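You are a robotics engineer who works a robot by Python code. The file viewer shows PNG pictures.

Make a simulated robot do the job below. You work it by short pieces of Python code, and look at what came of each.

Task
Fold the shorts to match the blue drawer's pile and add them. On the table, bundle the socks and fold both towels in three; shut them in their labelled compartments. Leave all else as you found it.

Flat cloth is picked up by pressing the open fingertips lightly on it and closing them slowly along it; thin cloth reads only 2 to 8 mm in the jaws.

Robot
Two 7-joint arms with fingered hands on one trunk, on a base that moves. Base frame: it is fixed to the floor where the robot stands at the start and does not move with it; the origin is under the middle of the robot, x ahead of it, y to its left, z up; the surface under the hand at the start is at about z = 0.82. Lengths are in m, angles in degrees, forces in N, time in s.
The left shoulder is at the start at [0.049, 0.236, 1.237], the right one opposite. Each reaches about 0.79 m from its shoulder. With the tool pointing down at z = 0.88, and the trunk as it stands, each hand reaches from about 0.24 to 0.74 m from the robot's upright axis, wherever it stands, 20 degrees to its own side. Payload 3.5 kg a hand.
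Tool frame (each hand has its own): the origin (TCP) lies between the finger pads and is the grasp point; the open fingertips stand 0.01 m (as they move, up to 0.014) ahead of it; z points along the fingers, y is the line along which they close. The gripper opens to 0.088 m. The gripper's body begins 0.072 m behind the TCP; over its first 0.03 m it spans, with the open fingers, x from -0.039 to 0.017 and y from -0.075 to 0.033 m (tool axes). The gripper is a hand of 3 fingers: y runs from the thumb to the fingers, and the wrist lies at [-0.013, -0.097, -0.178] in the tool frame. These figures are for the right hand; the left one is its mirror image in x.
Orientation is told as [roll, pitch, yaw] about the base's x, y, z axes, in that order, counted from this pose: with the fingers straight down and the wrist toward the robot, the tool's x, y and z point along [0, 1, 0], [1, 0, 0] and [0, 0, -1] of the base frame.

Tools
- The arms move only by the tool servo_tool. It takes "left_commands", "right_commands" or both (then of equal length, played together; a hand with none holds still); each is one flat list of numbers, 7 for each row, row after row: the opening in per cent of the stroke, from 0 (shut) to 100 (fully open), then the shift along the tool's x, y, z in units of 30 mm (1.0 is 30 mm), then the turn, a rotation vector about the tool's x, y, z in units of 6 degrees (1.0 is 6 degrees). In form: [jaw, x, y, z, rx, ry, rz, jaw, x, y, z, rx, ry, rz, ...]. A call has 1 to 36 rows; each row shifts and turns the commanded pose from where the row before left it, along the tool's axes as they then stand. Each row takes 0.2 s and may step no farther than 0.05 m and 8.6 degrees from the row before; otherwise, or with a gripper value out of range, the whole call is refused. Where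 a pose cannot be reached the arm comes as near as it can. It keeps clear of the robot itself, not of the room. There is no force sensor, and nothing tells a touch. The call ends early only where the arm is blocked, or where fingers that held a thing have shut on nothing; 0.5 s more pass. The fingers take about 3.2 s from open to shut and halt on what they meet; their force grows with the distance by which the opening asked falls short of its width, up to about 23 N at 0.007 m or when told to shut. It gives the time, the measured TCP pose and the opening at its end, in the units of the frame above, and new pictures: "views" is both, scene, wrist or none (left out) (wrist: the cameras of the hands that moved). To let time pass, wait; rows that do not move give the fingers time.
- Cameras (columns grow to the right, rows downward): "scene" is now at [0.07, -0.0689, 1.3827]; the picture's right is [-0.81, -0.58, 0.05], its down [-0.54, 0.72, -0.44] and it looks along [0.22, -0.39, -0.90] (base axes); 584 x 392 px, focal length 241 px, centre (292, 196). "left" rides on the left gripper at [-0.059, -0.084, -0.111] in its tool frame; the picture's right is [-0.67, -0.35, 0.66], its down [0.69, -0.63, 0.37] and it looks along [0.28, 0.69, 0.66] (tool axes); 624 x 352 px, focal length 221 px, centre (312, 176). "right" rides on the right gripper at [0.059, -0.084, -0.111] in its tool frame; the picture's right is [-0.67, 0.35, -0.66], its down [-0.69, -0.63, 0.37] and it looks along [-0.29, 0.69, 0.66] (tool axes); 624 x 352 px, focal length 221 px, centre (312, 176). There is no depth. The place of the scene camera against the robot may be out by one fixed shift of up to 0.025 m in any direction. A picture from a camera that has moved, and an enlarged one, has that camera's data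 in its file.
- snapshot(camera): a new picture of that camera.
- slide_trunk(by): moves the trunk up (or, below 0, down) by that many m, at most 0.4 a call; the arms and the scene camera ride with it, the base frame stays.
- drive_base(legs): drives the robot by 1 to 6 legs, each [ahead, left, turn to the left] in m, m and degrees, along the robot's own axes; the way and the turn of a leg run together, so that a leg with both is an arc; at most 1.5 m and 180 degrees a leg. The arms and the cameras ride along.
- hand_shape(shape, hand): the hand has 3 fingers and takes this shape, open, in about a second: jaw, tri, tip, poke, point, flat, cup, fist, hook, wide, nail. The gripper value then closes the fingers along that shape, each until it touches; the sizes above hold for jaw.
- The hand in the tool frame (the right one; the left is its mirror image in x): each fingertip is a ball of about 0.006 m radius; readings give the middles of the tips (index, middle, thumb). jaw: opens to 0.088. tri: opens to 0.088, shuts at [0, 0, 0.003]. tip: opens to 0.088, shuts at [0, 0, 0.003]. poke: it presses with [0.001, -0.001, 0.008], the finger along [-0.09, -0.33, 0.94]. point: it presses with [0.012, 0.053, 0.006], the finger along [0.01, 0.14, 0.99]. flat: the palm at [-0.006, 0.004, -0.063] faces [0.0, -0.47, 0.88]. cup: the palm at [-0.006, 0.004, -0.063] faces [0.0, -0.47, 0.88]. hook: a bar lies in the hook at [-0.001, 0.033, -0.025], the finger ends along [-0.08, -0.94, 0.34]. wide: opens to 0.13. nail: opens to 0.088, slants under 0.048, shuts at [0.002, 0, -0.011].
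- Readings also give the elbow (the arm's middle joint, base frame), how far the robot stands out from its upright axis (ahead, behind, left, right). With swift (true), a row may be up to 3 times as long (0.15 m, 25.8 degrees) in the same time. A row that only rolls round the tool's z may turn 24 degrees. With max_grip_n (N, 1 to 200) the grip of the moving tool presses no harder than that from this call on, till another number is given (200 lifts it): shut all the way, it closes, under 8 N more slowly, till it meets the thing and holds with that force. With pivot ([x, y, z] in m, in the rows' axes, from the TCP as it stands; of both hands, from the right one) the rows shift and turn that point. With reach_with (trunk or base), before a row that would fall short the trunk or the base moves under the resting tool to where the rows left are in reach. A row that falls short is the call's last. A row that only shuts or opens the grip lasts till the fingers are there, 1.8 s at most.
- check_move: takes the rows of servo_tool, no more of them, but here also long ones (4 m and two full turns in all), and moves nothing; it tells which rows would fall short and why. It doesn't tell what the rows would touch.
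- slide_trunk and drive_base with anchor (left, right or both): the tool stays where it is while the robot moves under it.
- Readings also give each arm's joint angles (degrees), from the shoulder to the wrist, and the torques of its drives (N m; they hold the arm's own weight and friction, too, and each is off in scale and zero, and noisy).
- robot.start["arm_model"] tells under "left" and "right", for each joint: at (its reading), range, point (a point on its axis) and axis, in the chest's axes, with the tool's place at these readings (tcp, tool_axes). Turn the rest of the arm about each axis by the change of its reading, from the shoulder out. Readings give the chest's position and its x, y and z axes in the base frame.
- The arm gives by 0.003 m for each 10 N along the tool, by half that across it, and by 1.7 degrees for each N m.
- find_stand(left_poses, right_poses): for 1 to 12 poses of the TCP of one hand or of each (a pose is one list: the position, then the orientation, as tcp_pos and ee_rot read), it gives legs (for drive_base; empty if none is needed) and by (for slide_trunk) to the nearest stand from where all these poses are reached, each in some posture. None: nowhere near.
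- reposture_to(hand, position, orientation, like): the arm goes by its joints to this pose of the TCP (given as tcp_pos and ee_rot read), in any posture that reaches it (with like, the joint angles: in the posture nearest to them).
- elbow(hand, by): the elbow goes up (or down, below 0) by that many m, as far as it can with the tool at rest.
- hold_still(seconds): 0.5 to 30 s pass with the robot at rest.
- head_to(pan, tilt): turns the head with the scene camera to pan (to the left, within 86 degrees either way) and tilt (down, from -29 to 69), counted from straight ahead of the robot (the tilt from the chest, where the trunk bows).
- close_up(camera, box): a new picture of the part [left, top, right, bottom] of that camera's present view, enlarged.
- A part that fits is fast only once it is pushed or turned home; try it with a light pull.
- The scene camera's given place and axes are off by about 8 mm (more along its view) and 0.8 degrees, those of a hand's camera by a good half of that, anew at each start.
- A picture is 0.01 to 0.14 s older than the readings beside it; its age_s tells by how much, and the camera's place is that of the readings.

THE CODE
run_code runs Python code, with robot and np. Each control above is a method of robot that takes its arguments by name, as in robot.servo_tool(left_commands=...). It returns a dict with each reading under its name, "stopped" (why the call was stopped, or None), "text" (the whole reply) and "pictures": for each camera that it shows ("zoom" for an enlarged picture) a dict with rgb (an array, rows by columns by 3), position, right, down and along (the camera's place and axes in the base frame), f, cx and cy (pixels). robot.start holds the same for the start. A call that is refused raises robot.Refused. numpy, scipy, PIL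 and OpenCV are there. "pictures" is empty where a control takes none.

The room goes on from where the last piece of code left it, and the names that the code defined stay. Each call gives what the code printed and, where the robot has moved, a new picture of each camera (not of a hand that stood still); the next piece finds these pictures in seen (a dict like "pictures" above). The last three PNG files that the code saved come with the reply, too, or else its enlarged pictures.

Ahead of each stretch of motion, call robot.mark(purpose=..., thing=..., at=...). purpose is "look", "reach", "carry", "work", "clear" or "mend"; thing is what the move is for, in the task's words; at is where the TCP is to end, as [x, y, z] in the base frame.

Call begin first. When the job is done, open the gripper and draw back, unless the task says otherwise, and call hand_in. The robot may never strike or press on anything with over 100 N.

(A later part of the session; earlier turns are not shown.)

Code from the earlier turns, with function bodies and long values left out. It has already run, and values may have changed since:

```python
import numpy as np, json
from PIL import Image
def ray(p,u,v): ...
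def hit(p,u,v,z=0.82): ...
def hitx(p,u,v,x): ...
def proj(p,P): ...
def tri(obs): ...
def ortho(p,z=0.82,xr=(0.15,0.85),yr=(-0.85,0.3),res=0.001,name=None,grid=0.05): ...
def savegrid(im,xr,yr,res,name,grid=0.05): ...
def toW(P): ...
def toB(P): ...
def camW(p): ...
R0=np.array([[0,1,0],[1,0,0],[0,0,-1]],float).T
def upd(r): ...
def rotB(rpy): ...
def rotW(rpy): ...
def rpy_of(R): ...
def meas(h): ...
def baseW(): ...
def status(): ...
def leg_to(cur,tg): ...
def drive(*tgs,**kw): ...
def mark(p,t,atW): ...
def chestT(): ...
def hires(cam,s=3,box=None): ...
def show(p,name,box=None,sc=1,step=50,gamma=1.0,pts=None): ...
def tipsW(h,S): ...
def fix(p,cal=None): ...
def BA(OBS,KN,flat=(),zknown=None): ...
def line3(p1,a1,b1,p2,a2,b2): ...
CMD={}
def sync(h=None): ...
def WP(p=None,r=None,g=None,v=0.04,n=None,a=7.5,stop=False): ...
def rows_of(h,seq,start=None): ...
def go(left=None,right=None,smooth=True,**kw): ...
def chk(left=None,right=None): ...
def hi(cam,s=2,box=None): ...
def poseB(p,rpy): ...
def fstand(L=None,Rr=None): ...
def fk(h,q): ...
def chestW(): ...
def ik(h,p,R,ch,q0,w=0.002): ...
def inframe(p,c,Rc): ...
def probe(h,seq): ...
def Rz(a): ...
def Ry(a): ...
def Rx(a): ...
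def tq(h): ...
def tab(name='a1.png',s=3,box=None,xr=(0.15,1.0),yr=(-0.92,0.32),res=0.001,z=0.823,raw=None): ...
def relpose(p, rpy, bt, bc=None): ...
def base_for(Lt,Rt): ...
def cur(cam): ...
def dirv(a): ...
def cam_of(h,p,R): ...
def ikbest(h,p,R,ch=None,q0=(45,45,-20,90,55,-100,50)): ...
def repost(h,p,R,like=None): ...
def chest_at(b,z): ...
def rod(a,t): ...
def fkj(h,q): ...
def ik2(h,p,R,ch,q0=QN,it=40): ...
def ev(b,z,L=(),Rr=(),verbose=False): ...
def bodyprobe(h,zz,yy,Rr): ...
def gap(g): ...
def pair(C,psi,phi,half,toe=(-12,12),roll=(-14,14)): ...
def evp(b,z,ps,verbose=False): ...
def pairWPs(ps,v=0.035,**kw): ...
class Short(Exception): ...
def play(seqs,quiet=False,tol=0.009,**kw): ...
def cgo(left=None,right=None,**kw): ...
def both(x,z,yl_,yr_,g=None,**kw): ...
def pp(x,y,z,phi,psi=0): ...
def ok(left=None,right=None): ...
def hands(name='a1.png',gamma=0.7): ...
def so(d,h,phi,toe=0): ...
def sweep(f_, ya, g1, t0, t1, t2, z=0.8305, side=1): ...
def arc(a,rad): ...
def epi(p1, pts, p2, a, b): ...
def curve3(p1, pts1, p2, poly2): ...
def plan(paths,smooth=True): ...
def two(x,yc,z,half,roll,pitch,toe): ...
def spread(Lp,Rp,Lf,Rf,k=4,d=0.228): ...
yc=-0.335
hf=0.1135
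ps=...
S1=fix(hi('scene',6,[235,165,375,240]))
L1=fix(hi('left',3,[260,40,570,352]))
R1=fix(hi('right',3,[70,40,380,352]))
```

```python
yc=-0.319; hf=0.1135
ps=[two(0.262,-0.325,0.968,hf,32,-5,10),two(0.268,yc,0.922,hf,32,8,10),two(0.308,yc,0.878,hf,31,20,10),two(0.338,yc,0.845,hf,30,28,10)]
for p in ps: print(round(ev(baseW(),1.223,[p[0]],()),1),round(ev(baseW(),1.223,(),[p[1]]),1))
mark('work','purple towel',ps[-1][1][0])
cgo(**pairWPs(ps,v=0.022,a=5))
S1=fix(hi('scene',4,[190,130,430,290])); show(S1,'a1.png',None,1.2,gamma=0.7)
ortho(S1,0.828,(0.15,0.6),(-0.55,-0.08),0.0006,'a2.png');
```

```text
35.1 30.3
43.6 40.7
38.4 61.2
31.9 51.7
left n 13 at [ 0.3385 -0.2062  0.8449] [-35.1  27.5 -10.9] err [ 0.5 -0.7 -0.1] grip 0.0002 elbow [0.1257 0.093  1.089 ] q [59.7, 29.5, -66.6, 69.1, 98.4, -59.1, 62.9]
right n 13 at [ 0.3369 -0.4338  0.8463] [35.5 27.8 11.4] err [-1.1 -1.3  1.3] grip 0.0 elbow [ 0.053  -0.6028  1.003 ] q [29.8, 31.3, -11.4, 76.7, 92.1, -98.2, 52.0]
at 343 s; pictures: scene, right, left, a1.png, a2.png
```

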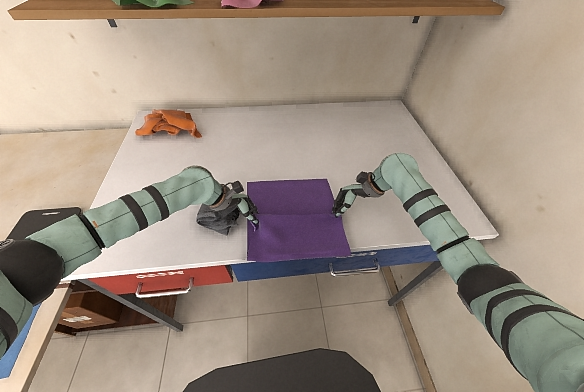

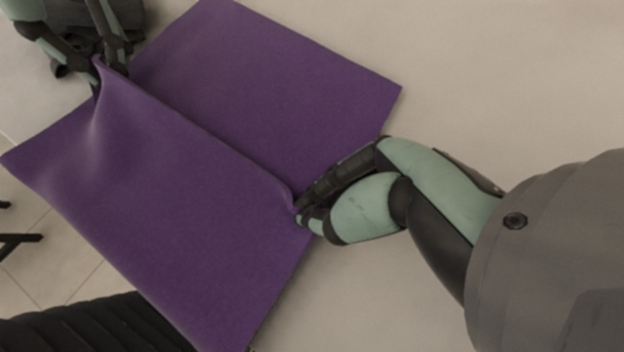

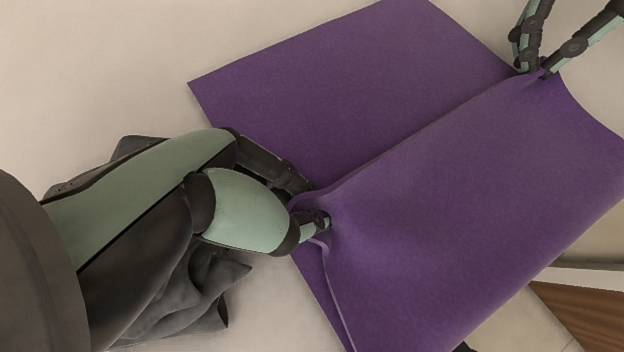

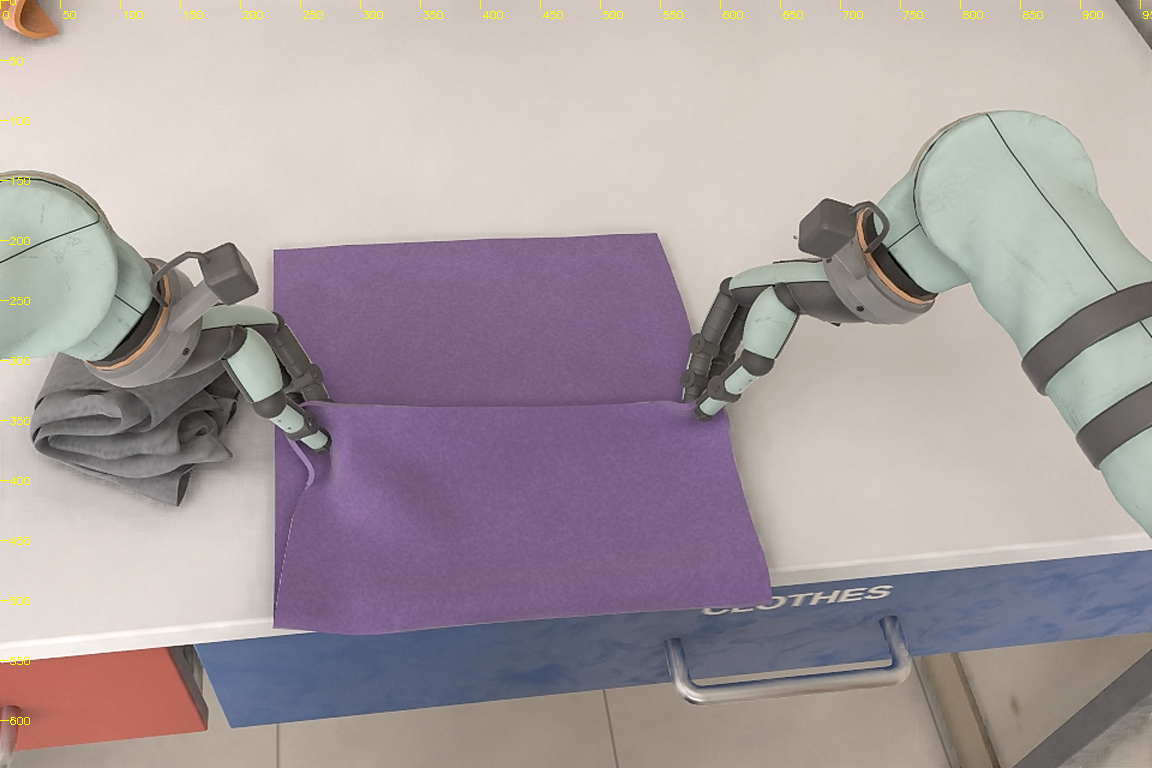

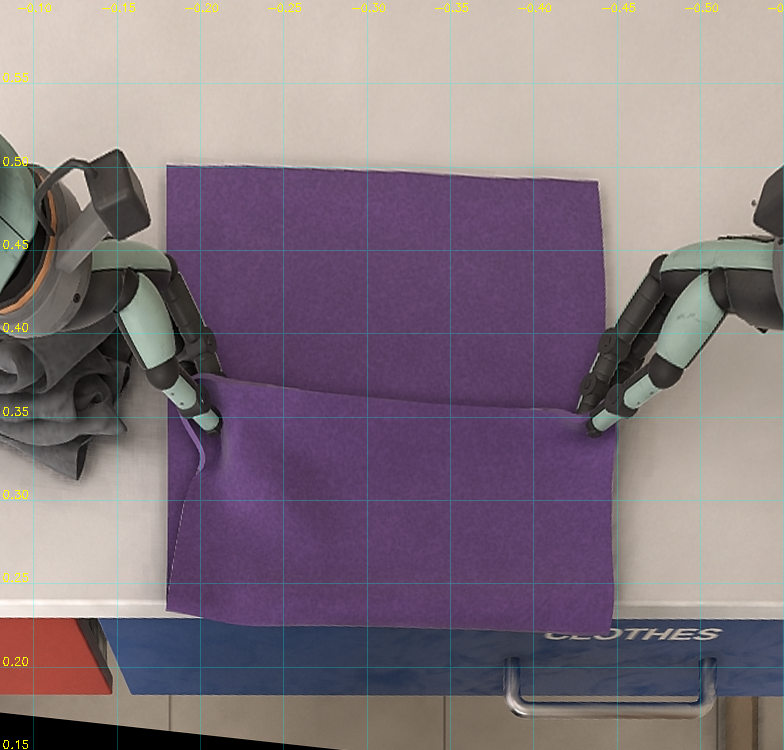

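```python
b=baseW()
for cz,z in [(1.223,0.93),(1.223,0.96),(1.14,0.83),(1.12,0.83)]:
    print(cz,z,ev(b,cz,[(np.array([0.497,-0.202,z]),(-6,-4,-4))],()),ev(b,cz,(),[(np.array([0.487,-0.418,z]),(6,-4,0))]))
for cz in (1.14,1.12):
    for x,z,pi in [(0.25,0.85,-35),(0.3,0.92,-20),(0.25,0.85,-25),(0.22,0.88,-30)]:
        l,r=two(x,-0.31,z,0.108,8,pi,4); print(cz,x,z,pi,round(ev(b,cz,[l],()),1),round(ev(b,cz,(),[r]),1))
print(gap(52),gap(56))
```

```text
1.223 0.93 23.618400210350124 52.079900992365964
1.223 0.96 27.623049663782936 53.96655982669431
1.14 0.83 31.351552685899335 55.18055835427658
1.12 0.83 32.6067620111672 56.52368178823264
1.14 0.25 0.85 -35 28.2 15.3
1.14 0.3 0.92 -20 28.8 13.9
1.14 0.25 0.85 -25 26.8 13.0
1.14 0.22 0.88 -30 19.5 -58.5
1.12 0.25 0.85 -35 24.4 11.0
1.12 0.3 0.92 -20 26.3 11.0
1.12 0.25 0.85 -25 23.3 -19.3
1.12 0.22 0.88 -30 16.2 -102.7
0.029379999999999996 0.031139999999999998
at 343 s; pictures: none, as the robot has not moved
```

```python
print(ev(b,1.223,[(np.array([0.497,-0.202,0.912]),(-6,-4,-4))],()),ev(b,1.16,[(np.array([0.497,-0.202,0.83]),(-6,-4,-4))],()))
pl,Rl,_=CMD['left']; pr,Rr_,_=CMD['right']
mark('clear','purple towel',pr-0.045*Rr_[:,2])
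go(left=[WP(pl+[-0.002,0,0.001],None,26,n=5,stop=True),WP(pl-0.045*Rl[:,2]+[0.006,0,0.004],None,30,v=0.018)],
   right=[WP(pr+[0,0,0.001],None,26,n=5,stop=True),WP(pr-0.045*Rr_[:,2]+[0.006,0,0.004],None,30,v=0.018)],quiet=True)
mark('reach','purple towel',(0.487,-0.418,0.83))
cgo(left=[WP((0.43,-0.19,0.915),(-18,12,-7),42),WP((0.497,-0.202,0.912),(-6,-2,-4),52)],right=[WP((0.42,-0.44,0.915),(18,12,5),42),WP((0.487,-0.418,0.912),(6,-2,0),52)])
upd(robot.slide_trunk(by=-0.063)); sync(); status()
S1=fix(hi('scene',4,[170,100,430,300])); show(S1,'a1.png',None,1.1,gamma=0.7)
ortho(S1,0.826,(0.15,0.6),(-0.55,-0.08),0.0006,'a2.png');
```

```text
20.493440886990044 29.84350093488463
left n 6 at [ 0.4982 -0.2031  0.9131] [-5.8 -2.2 -3.8] err [ 1.2 -1.1  1.1] grip 0.0441 elbow [0.1676 0.0019 1.151 ] q [77.4, 16.4, -73.3, 46.9, 65.8, -54.1, 68.0]
right n 6 at [ 0.4858 -0.4199  0.9122] [ 6.  -1.6 -0.1] err [-1.2 -1.9  0.2] grip 0.0451 elbow [ 0.1186 -0.5586  1.041 ] q [45.3, 27.0, -20.4, 73.3, 48.3, -79.0, 51.8]
t 349.4 stopped None baseW [-0.1621 -0.234   3.1   ] chestW [-0.1482 -0.2376  1.1581] trunk [-0.235, 0.219] out [0.72, 0.26, 0.31, 0.39]
left [ 0.4978 -0.2033  0.8506] [-5.9 -2.2 -3.9] grip 0.0443 elbow [0.1594 0.0016 1.016 ] q [65.5, 11.9, -39.3, 57.3, 44.8, -72.2, 61.7]
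right [ 0.486  -0.4199  0.85  ] [ 6.  -1.6 -0.1] grip 0.0451 elbow [ 0.1191 -0.5419  0.948 ] q [43.7, 22.3, -10.2, 80.4, 44.6, -86.6, 49.2]
at 349 s; pictures: scene, right, left, a1.png, a2.png
```

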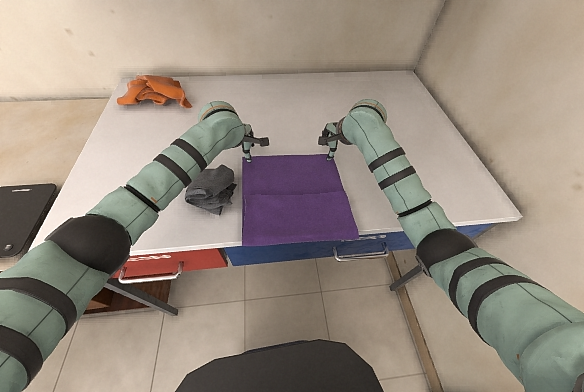

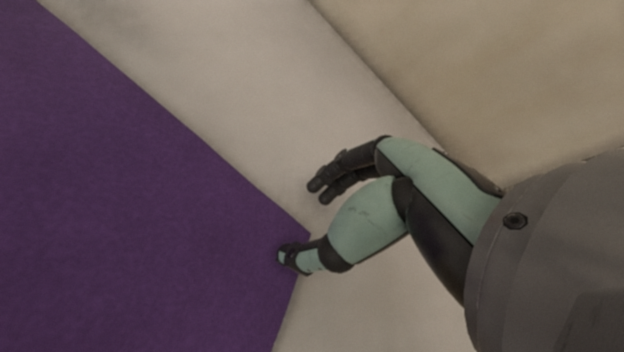

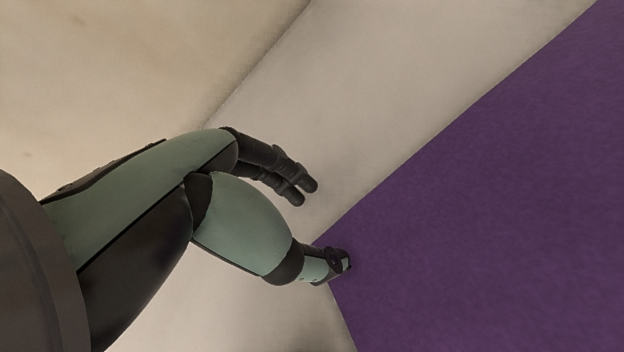

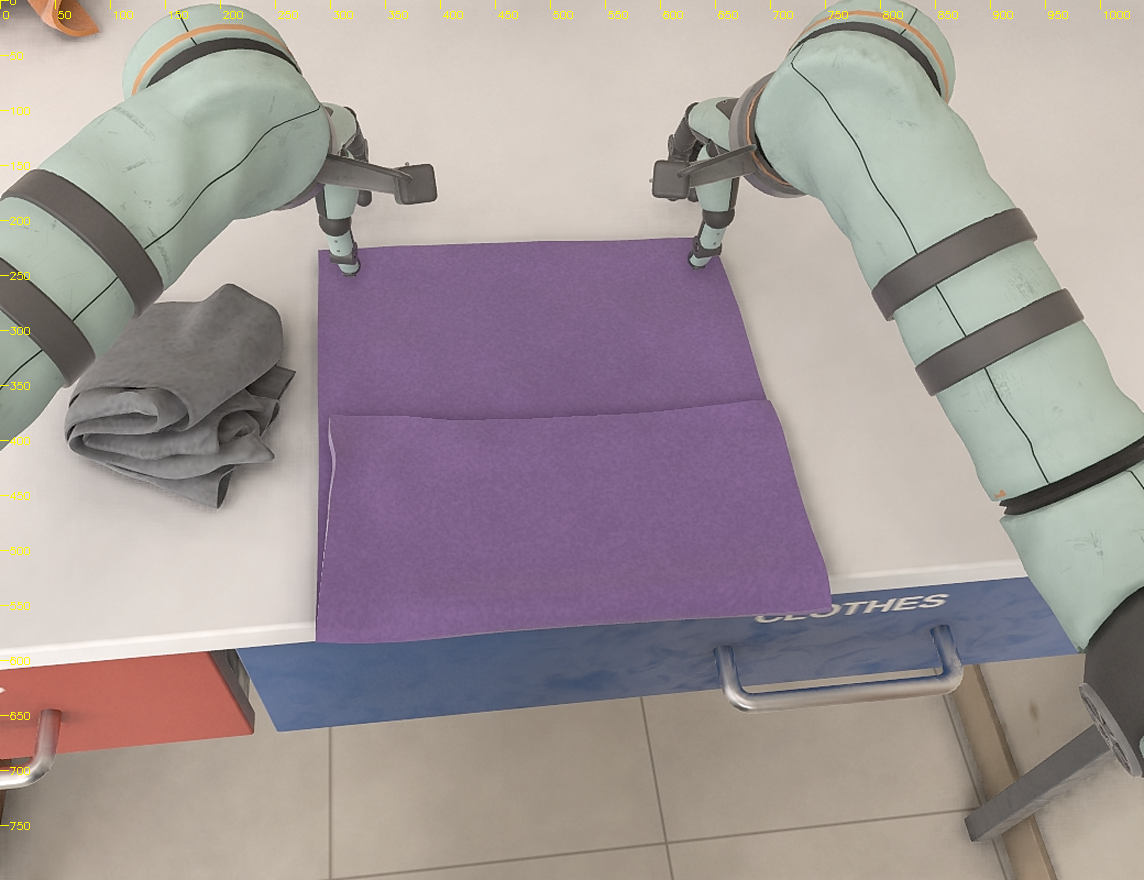

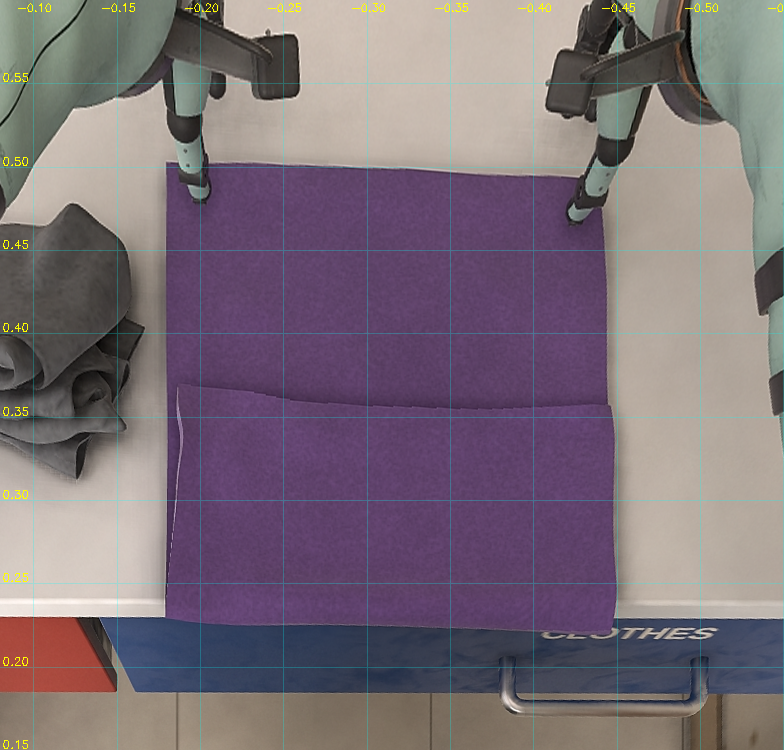

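```python
tl=np.array([0.470,-0.202]); tr=np.array([0.460,-0.417]); zz=0.8290
def pre(f_,ya,g,t,z,side): return WP(np.array([f_[0],f_[1],z])-side*dirv(ya)*gap(g),[0,t,ya],g,v=0.01,stop=True)
go(left=[pre(tl,-3,52,2,zz,-1)],right=[pre(tr,-2,52,2,zz,-1)])
print(tipsW('left'),tipsW('right'))
```

```text
left n 3 at [ 0.4993 -0.2038  0.8311] [ 0.   2.  -3.1] err [-0.  -0.2  2.1] grip 0.0454 elbow [ 0.1662 -0.0307  1.033 ] q [70.3, 7.0, -41.0, 44.6, 44.6, -72.8, 59.4]
right n 3 at [ 0.4891 -0.418   0.8307] [-0.1  1.8 -2.1] err [-0.3  0.   1.7] grip 0.0458 elbow [ 0.1314 -0.526   0.956 ] q [47.0, 20.2, -13.2, 73.7, 39.9, -89.1, 51.5]
Traceback (most recent call last):
  File "code118", line 4, in <module>
    print(tipsW('left'),tipsW('right'))
          ~~~~~^^^^^^^^
TypeError: tipsW() missing 1 required positional argument: 'S'
at 351 s; pictures: scene, right, left
```

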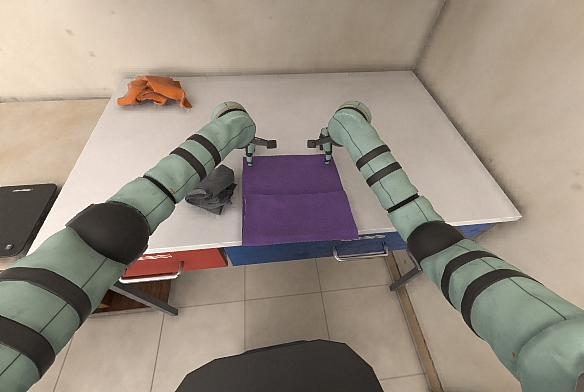

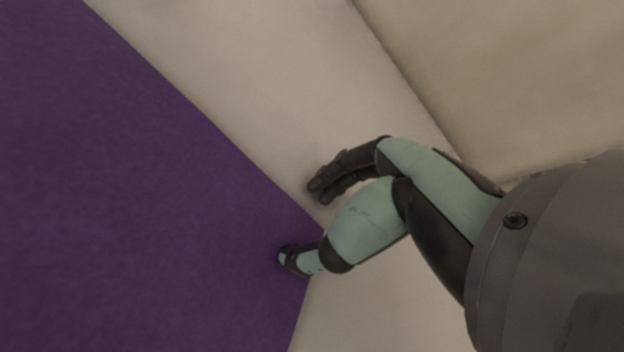

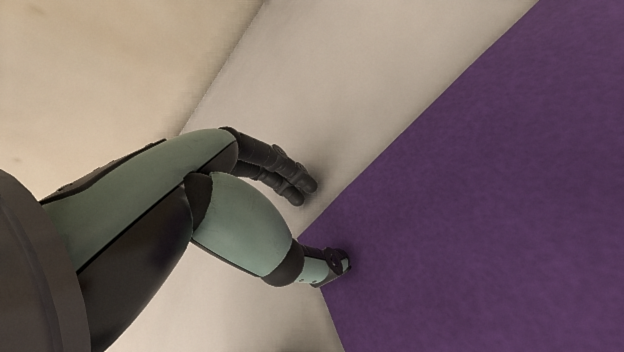

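```python
go(left=sweep(tl,-3,52,2,5,8,z=0.8298,side=-1),right=sweep(tr,-2,52,2,5,8,z=0.8298,side=-1))
def hz(name='a1.png',box=(230,130,400,290),s=4,gamma=0.6):
    a=hi('left',s,list(box)); b_=hi('right',s,[624-box[2],box[1],624-box[0],box[3]])
    im=np.hstack([a['rgb'],b_['rgb']]); Image.fromarray((255*(im/255.)**gamma).astype(np.uint8)).save(name); return fix(a),fix(b_)
hz();
```

```text
left n 13 at [ 0.479  -0.203   0.8313] [ 0.   7.8 -3. ] err [-0.  -0.5  1.5] grip 0.0063 elbow [ 0.1647 -0.029   1.03  ] q [69.6, 7.0, -38.6, 46.9, 49.7, -81.2, 60.2]
right n 13 at [ 0.4681 -0.4176  0.8303] [ 0.1  7.7 -2.1] err [-0.9 -0.3  0.5] grip 0.0088 elbow [ 0.1303 -0.5222  0.953 ] q [46.7, 19.2, -11.0, 75.2, 45.1, -98.4, 53.6]
at 354 s; pictures: scene, right, left, a1.png
```

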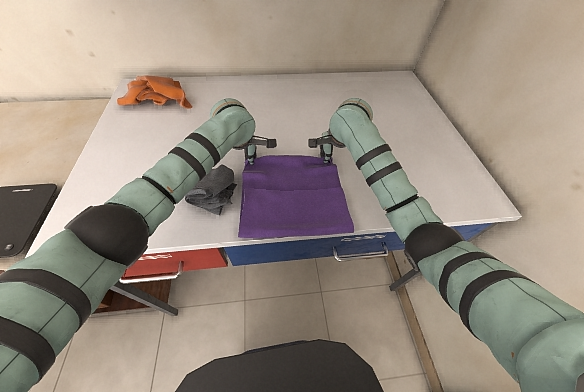

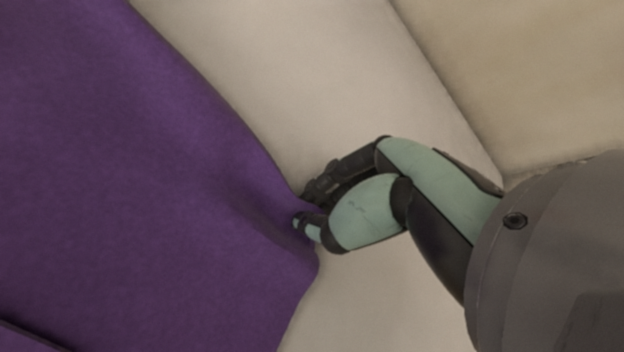

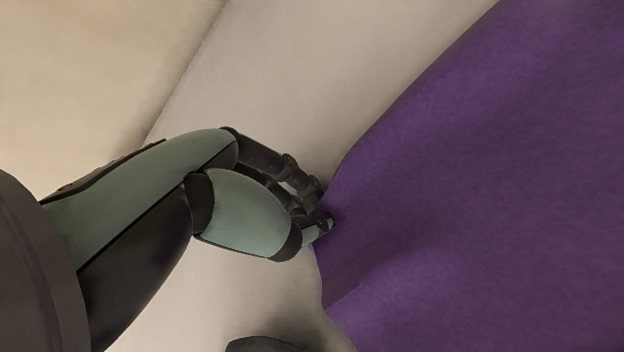

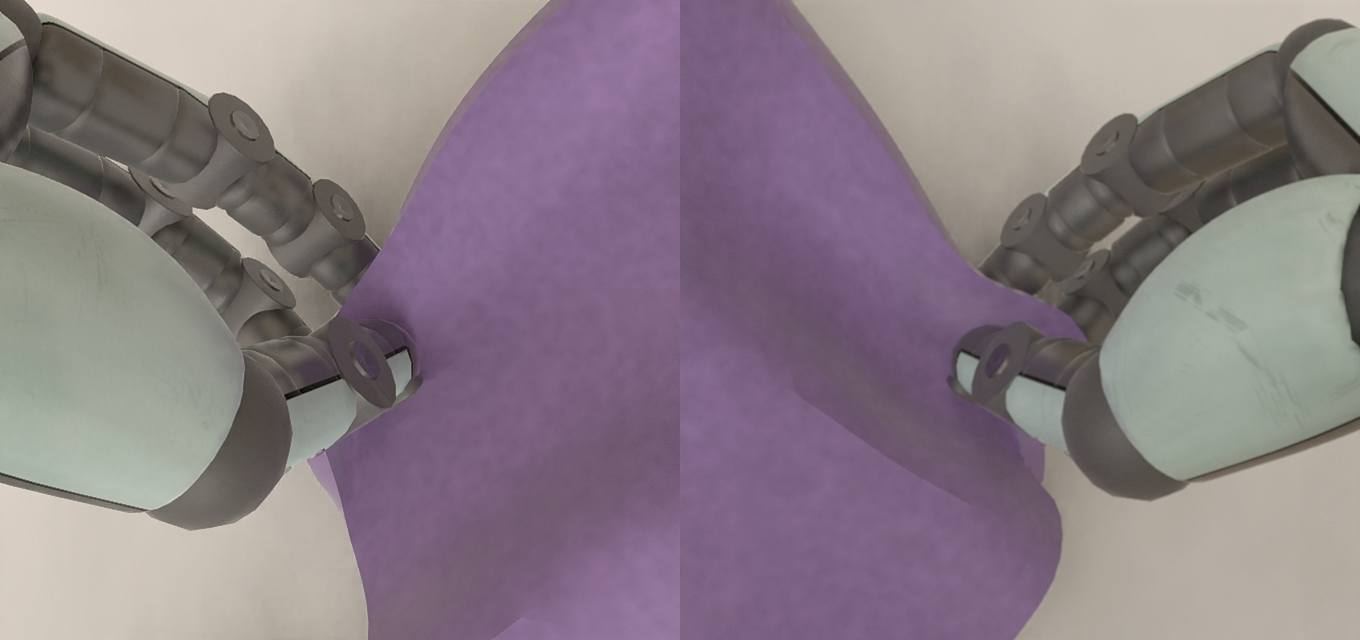

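```python
S1=fix(hi('scene',6,[215,135,385,260])); show(S1,'a1.png',None,1.1,gamma=0.6)
ortho(S1,0.826,(0.15,0.6),(-0.55,-0.08),0.0006,'a2.png');
hands('a3.png')
```

```text
at 354 s; pictures: a1.png, a2.png, a3.png
```

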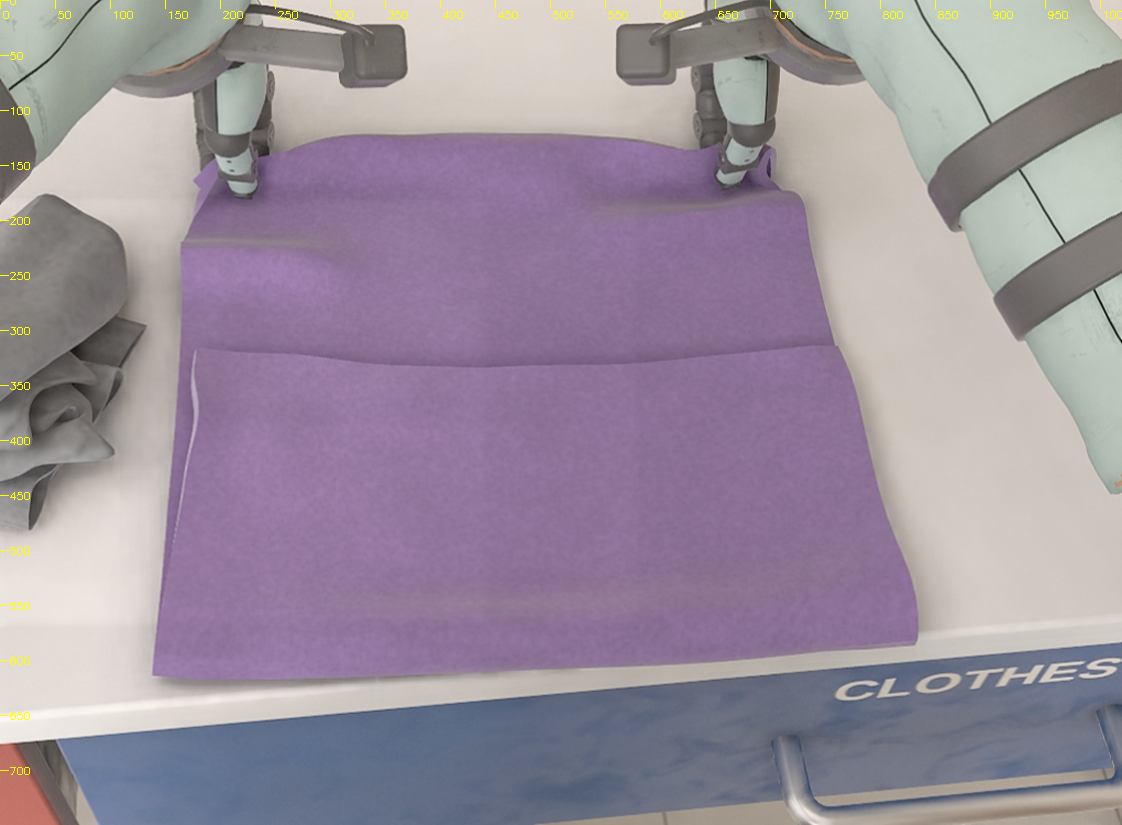

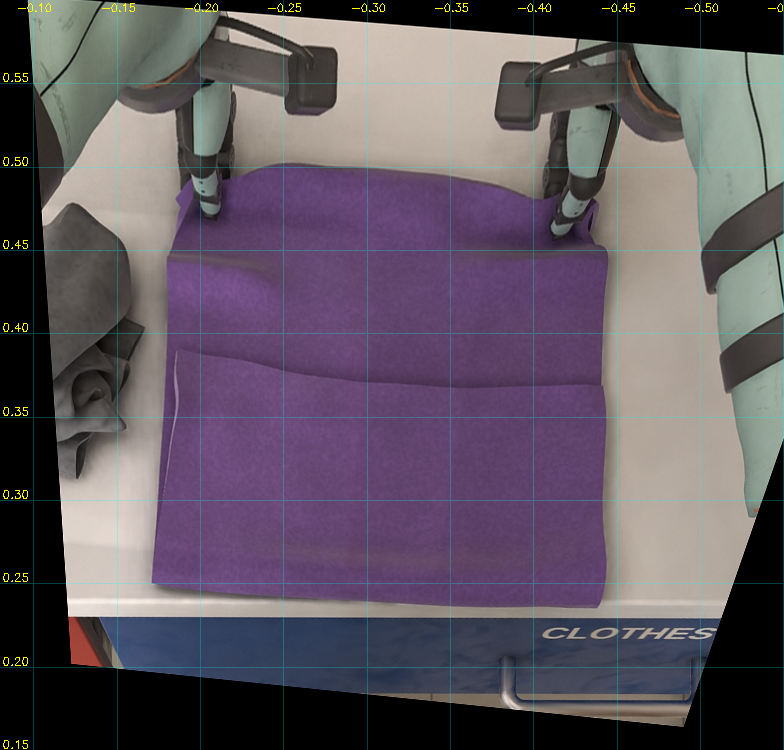

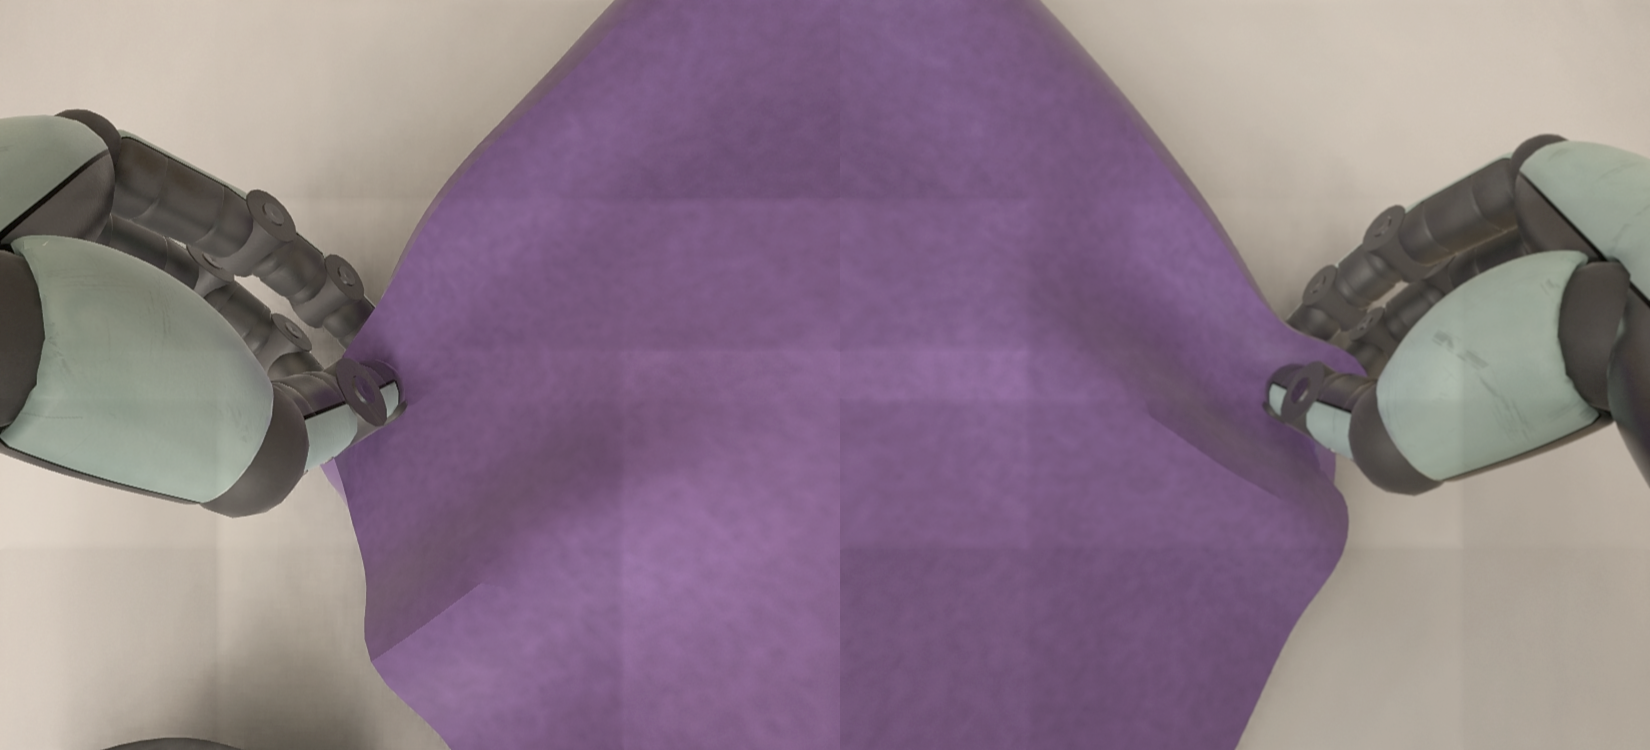

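```python
def Rt(s,roll,pitch,toe): return Ry(pitch)@Rz(-s*toe)@Rx(-s*roll)@R0
Lw=[((0.462,-0.202,0.878),2,4),((0.395,-0.199,0.915),6,-8),((0.335,-0.197,0.892),10,-25),((0.302,-0.196,0.851),12,-40)]
Rw=[((0.450,-0.418,0.878),2,4),((0.381,-0.416,0.915),6,-8),((0.318,-0.414,0.892),10,-25),((0.284,-0.413,0.851),12,-40)]
for l,r in zip(Lw,Rw): print(round(ev(b,1.158,[(np.array(l[0]),Rt(1,l[1],l[2],4))],()),1),round(ev(b,1.158,(),[(np.array(r[0]),Rt(-1,r[1],r[2],2))]),1))
mark('work','purple towel',Rw[-1][0])
cgo(left=[WP(p,Rt(1,ro,pi,4),v=0.022,a=5) for p,ro,pi in Lw],right=[WP(p,Rt(-1,ro,pi,2),v=0.022,a=5) for p,ro,pi in Rw])
S1=fix(hi('scene',5,[205,135,395,280])); show(S1,'a1.png',None,1.1,gamma=0.6)
ortho(S1,0.832,(0.15,0.55),(-0.55,-0.08),0.0006,'a2.png');
hands('a3.png')
```

```text
30.7 56.8
35.3 38.0
38.6 22.5
39.4 26.3
left n 15 at [ 0.3017 -0.1947  0.8501] [ -8.6 -39.9  -5.2] err [-0.3  1.3 -0.9] grip 0.0023 elbow [-0.0024  0.1208  0.9   ] q [27.2, 28.6, -57.6, 116.1, -18.3, -70.2, 97.2]
right n 15 at [ 0.2838 -0.4124  0.8495] [ 10.  -40.2   2.8] err [-0.2  0.6 -1.5] grip 0.0042 elbow [-0.1619 -0.5762  0.876 ] q [-10.2, 20.4, -15.0, 127.7, -3.6, -34.8, 44.3]
at 357 s; pictures: scene, right, left, a1.png, a2.png, a3.png
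```

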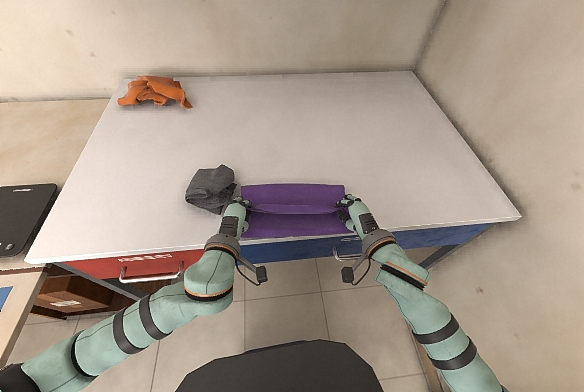

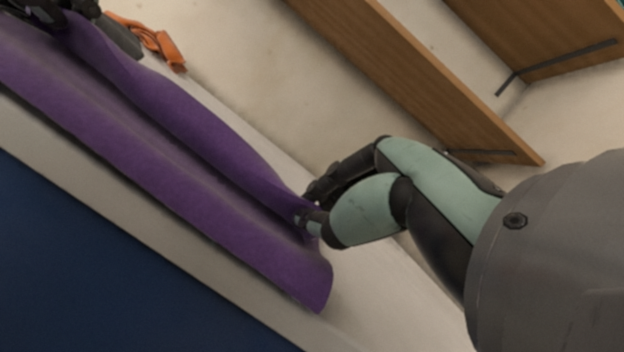

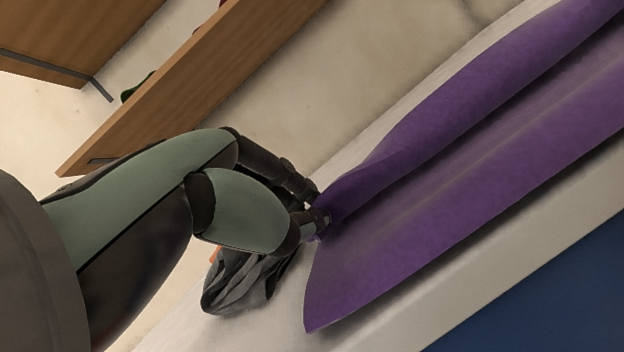

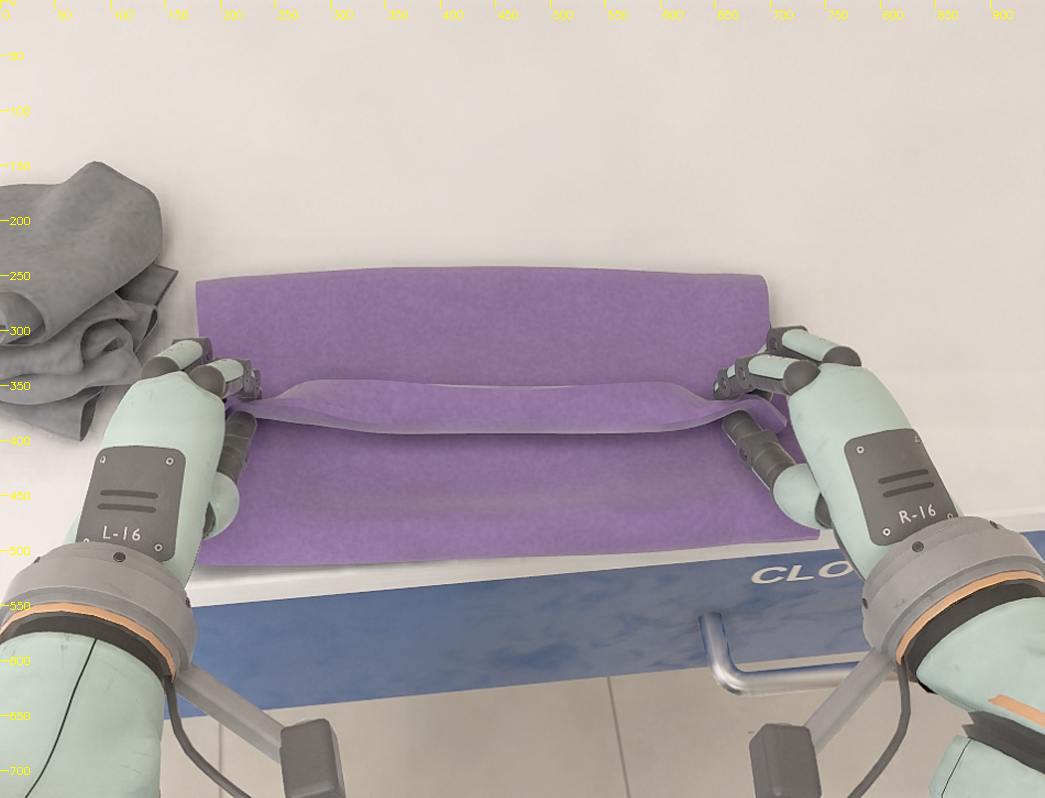

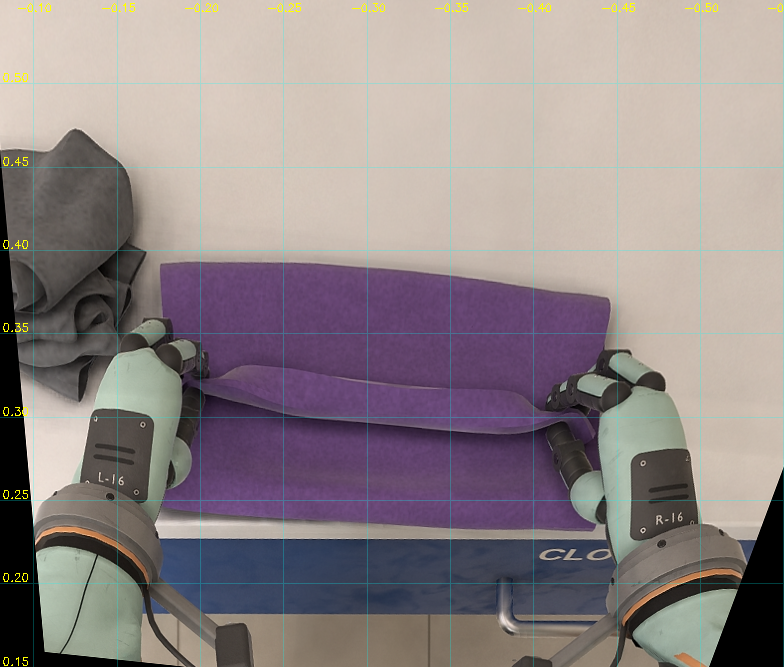

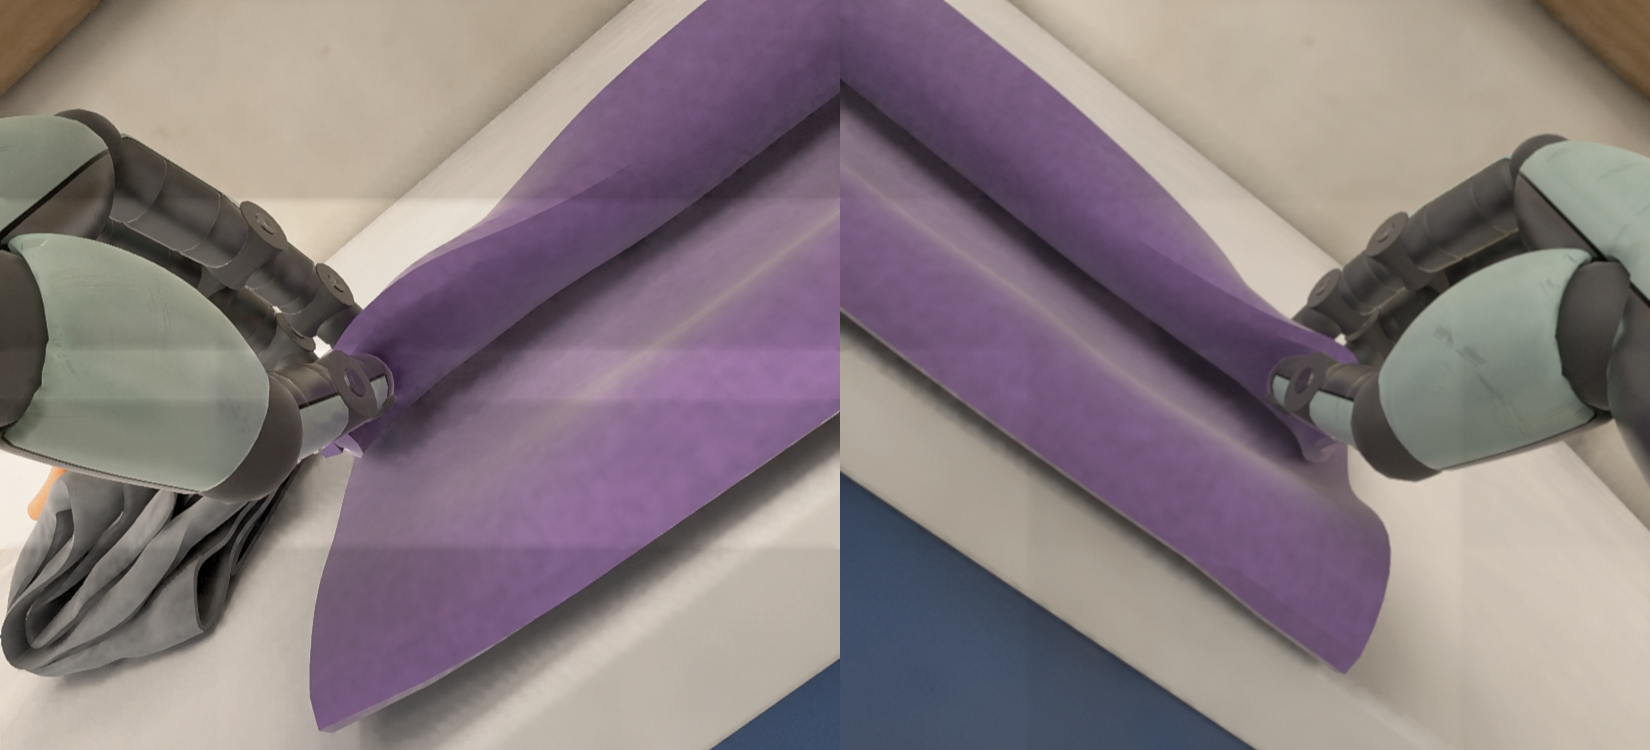

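```python
pl,Rl,_=CMD['left']; pr,Rr_,_=CMD['right']
def rel(p): return [WP(p+[-0.009,0,0.005],None,27,n=6,stop=True),WP(p+[-0.05,0,0.016],None,34,v=0.012),WP(p+[-0.065,0,0.075],None,40,v=0.03)]
mark('clear','purple towel',pr+[-0.065,0,0.075])
try: cgo(left=rel(pl),right=rel(pr))
except Short: print('short')
S1=fix(hi('scene',5,[205,135,395,280])); show(S1,'a1.png',None,1.1,gamma=0.6)
ortho(S1,0.832,(0.15,0.55),(-0.55,-0.08),0.0006,'a2.png');
hands('a3.png')
```

```text
13 rows: right hand would fall short: row 12, 13 (row 12: joint 4 at its end (1 is at the shoulder); short by 0.005 m and 0.0 degrees; the last pose is in reach with the trunk moved by 0.05 m; with reach_with the robot looks for a place from which the rows are in reach)
left fingertips at the last pose, as now bent (base frame): [[0.184, -0.261, 0.929], [0.184, -0.246, 0.925], [0.174, -0.253, 0.924]]
right fingertips at the last pose, as now bent (base frame): [[0.112, -0.452, 0.929], [0.108, -0.466, 0.926], [0.099, -0.452, 0.922]]
short
at 357 s; pictures: scene, a1.png, a2.png, a3.png
```

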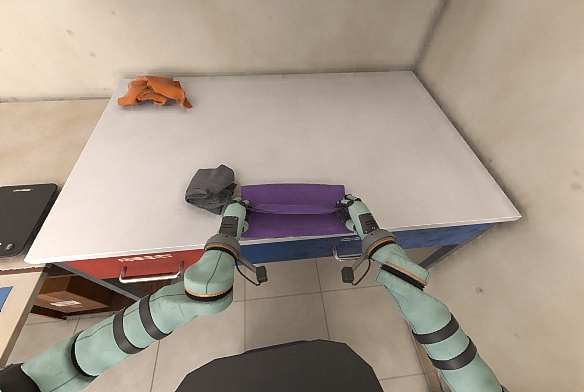

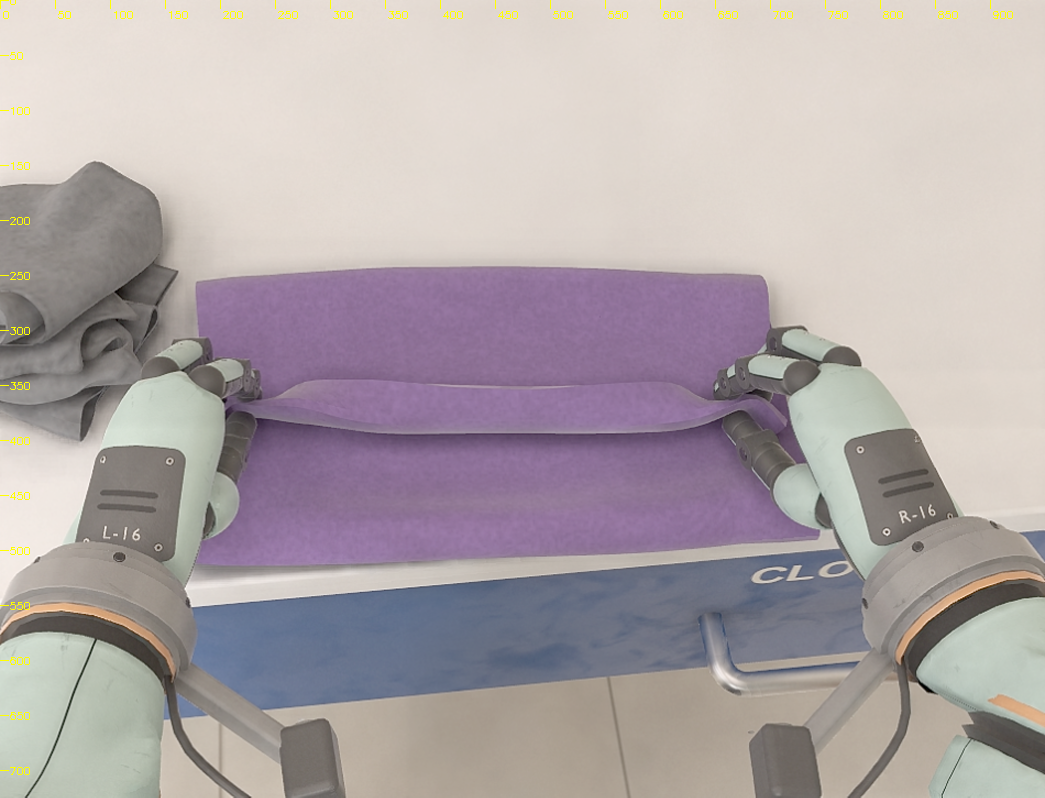

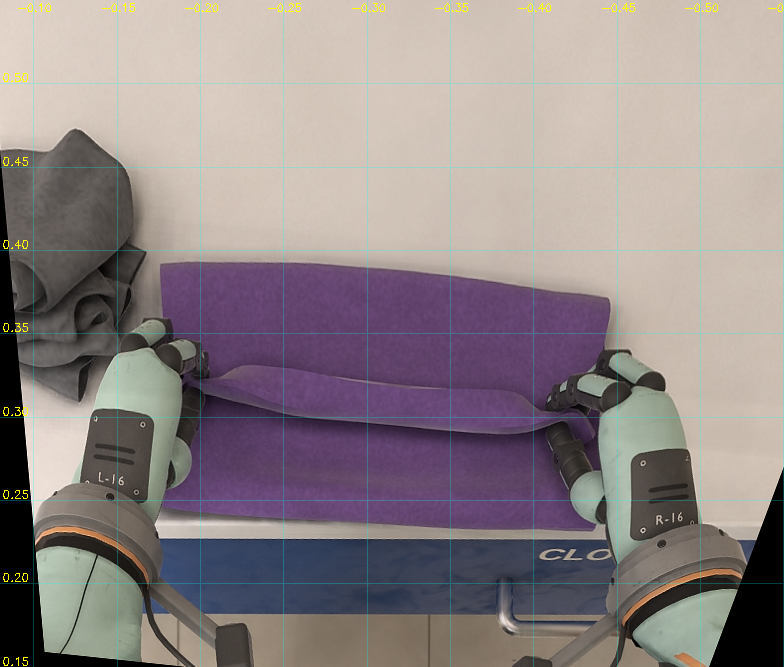

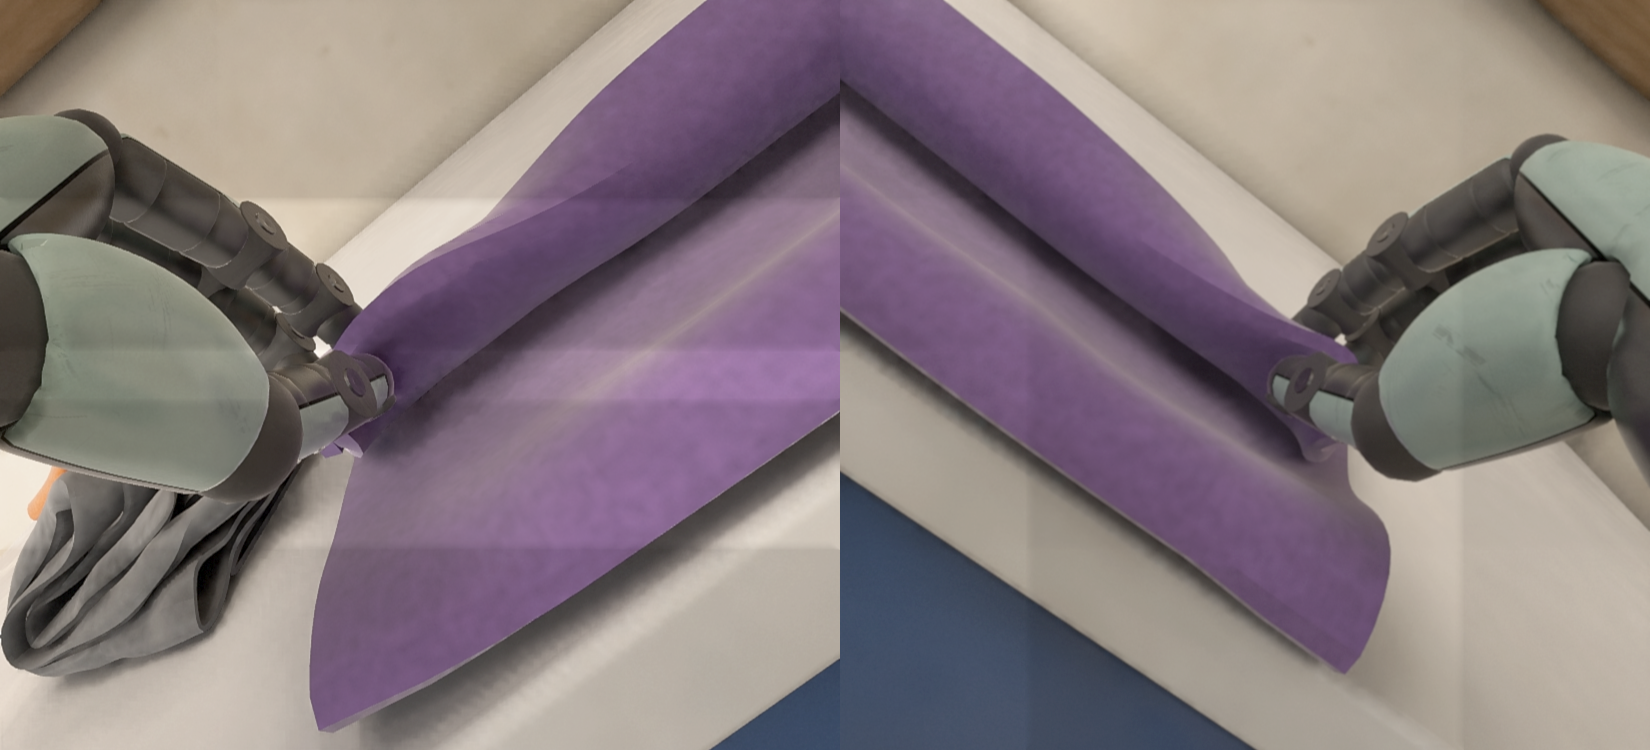

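```python
def rel(p,s): return [WP(p+[-0.009,0,0.005],None,27,n=6,stop=True),WP(p+[-0.05,0,0.016],None,34,v=0.012),WP(p+[-0.058,s*0.006,0.034],None,38,v=0.02)]
mark('clear','purple towel',pr+[-0.058,-0.006,0.034])
cgo(left=rel(pl,1),right=rel(pr,-1))
S1=fix(hi('scene',5,[205,135,395,280])); show(S1,'a1.png',None,1.1,gamma=0.6)
ortho(S1,0.832,(0.15,0.55),(-0.55,-0.08),0.0006,'a2.png');
```

```text
left n 12 at [ 0.2432 -0.1888  0.8836] [ -8.6 -39.9  -5.1] err [-0.8  1.2 -1.4] grip 0.0332 elbow [-0.038   0.1296  0.891 ] q [20.6, 29.6, -58.4, 130.0, -17.2, -78.8, 92.7]
right n 12 at [ 0.2262 -0.4182  0.8837] [ 10.  -40.3   2.8] err [ 0.2  0.8 -1.3] grip 0.0315 elbow [-0.2135 -0.5885  0.897 ] q [-20.0, 23.1, -15.4, 140.8, -3.9, -38.3, 45.6]
at 361 s; pictures: scene, right, left, a1.png, a2.png
```

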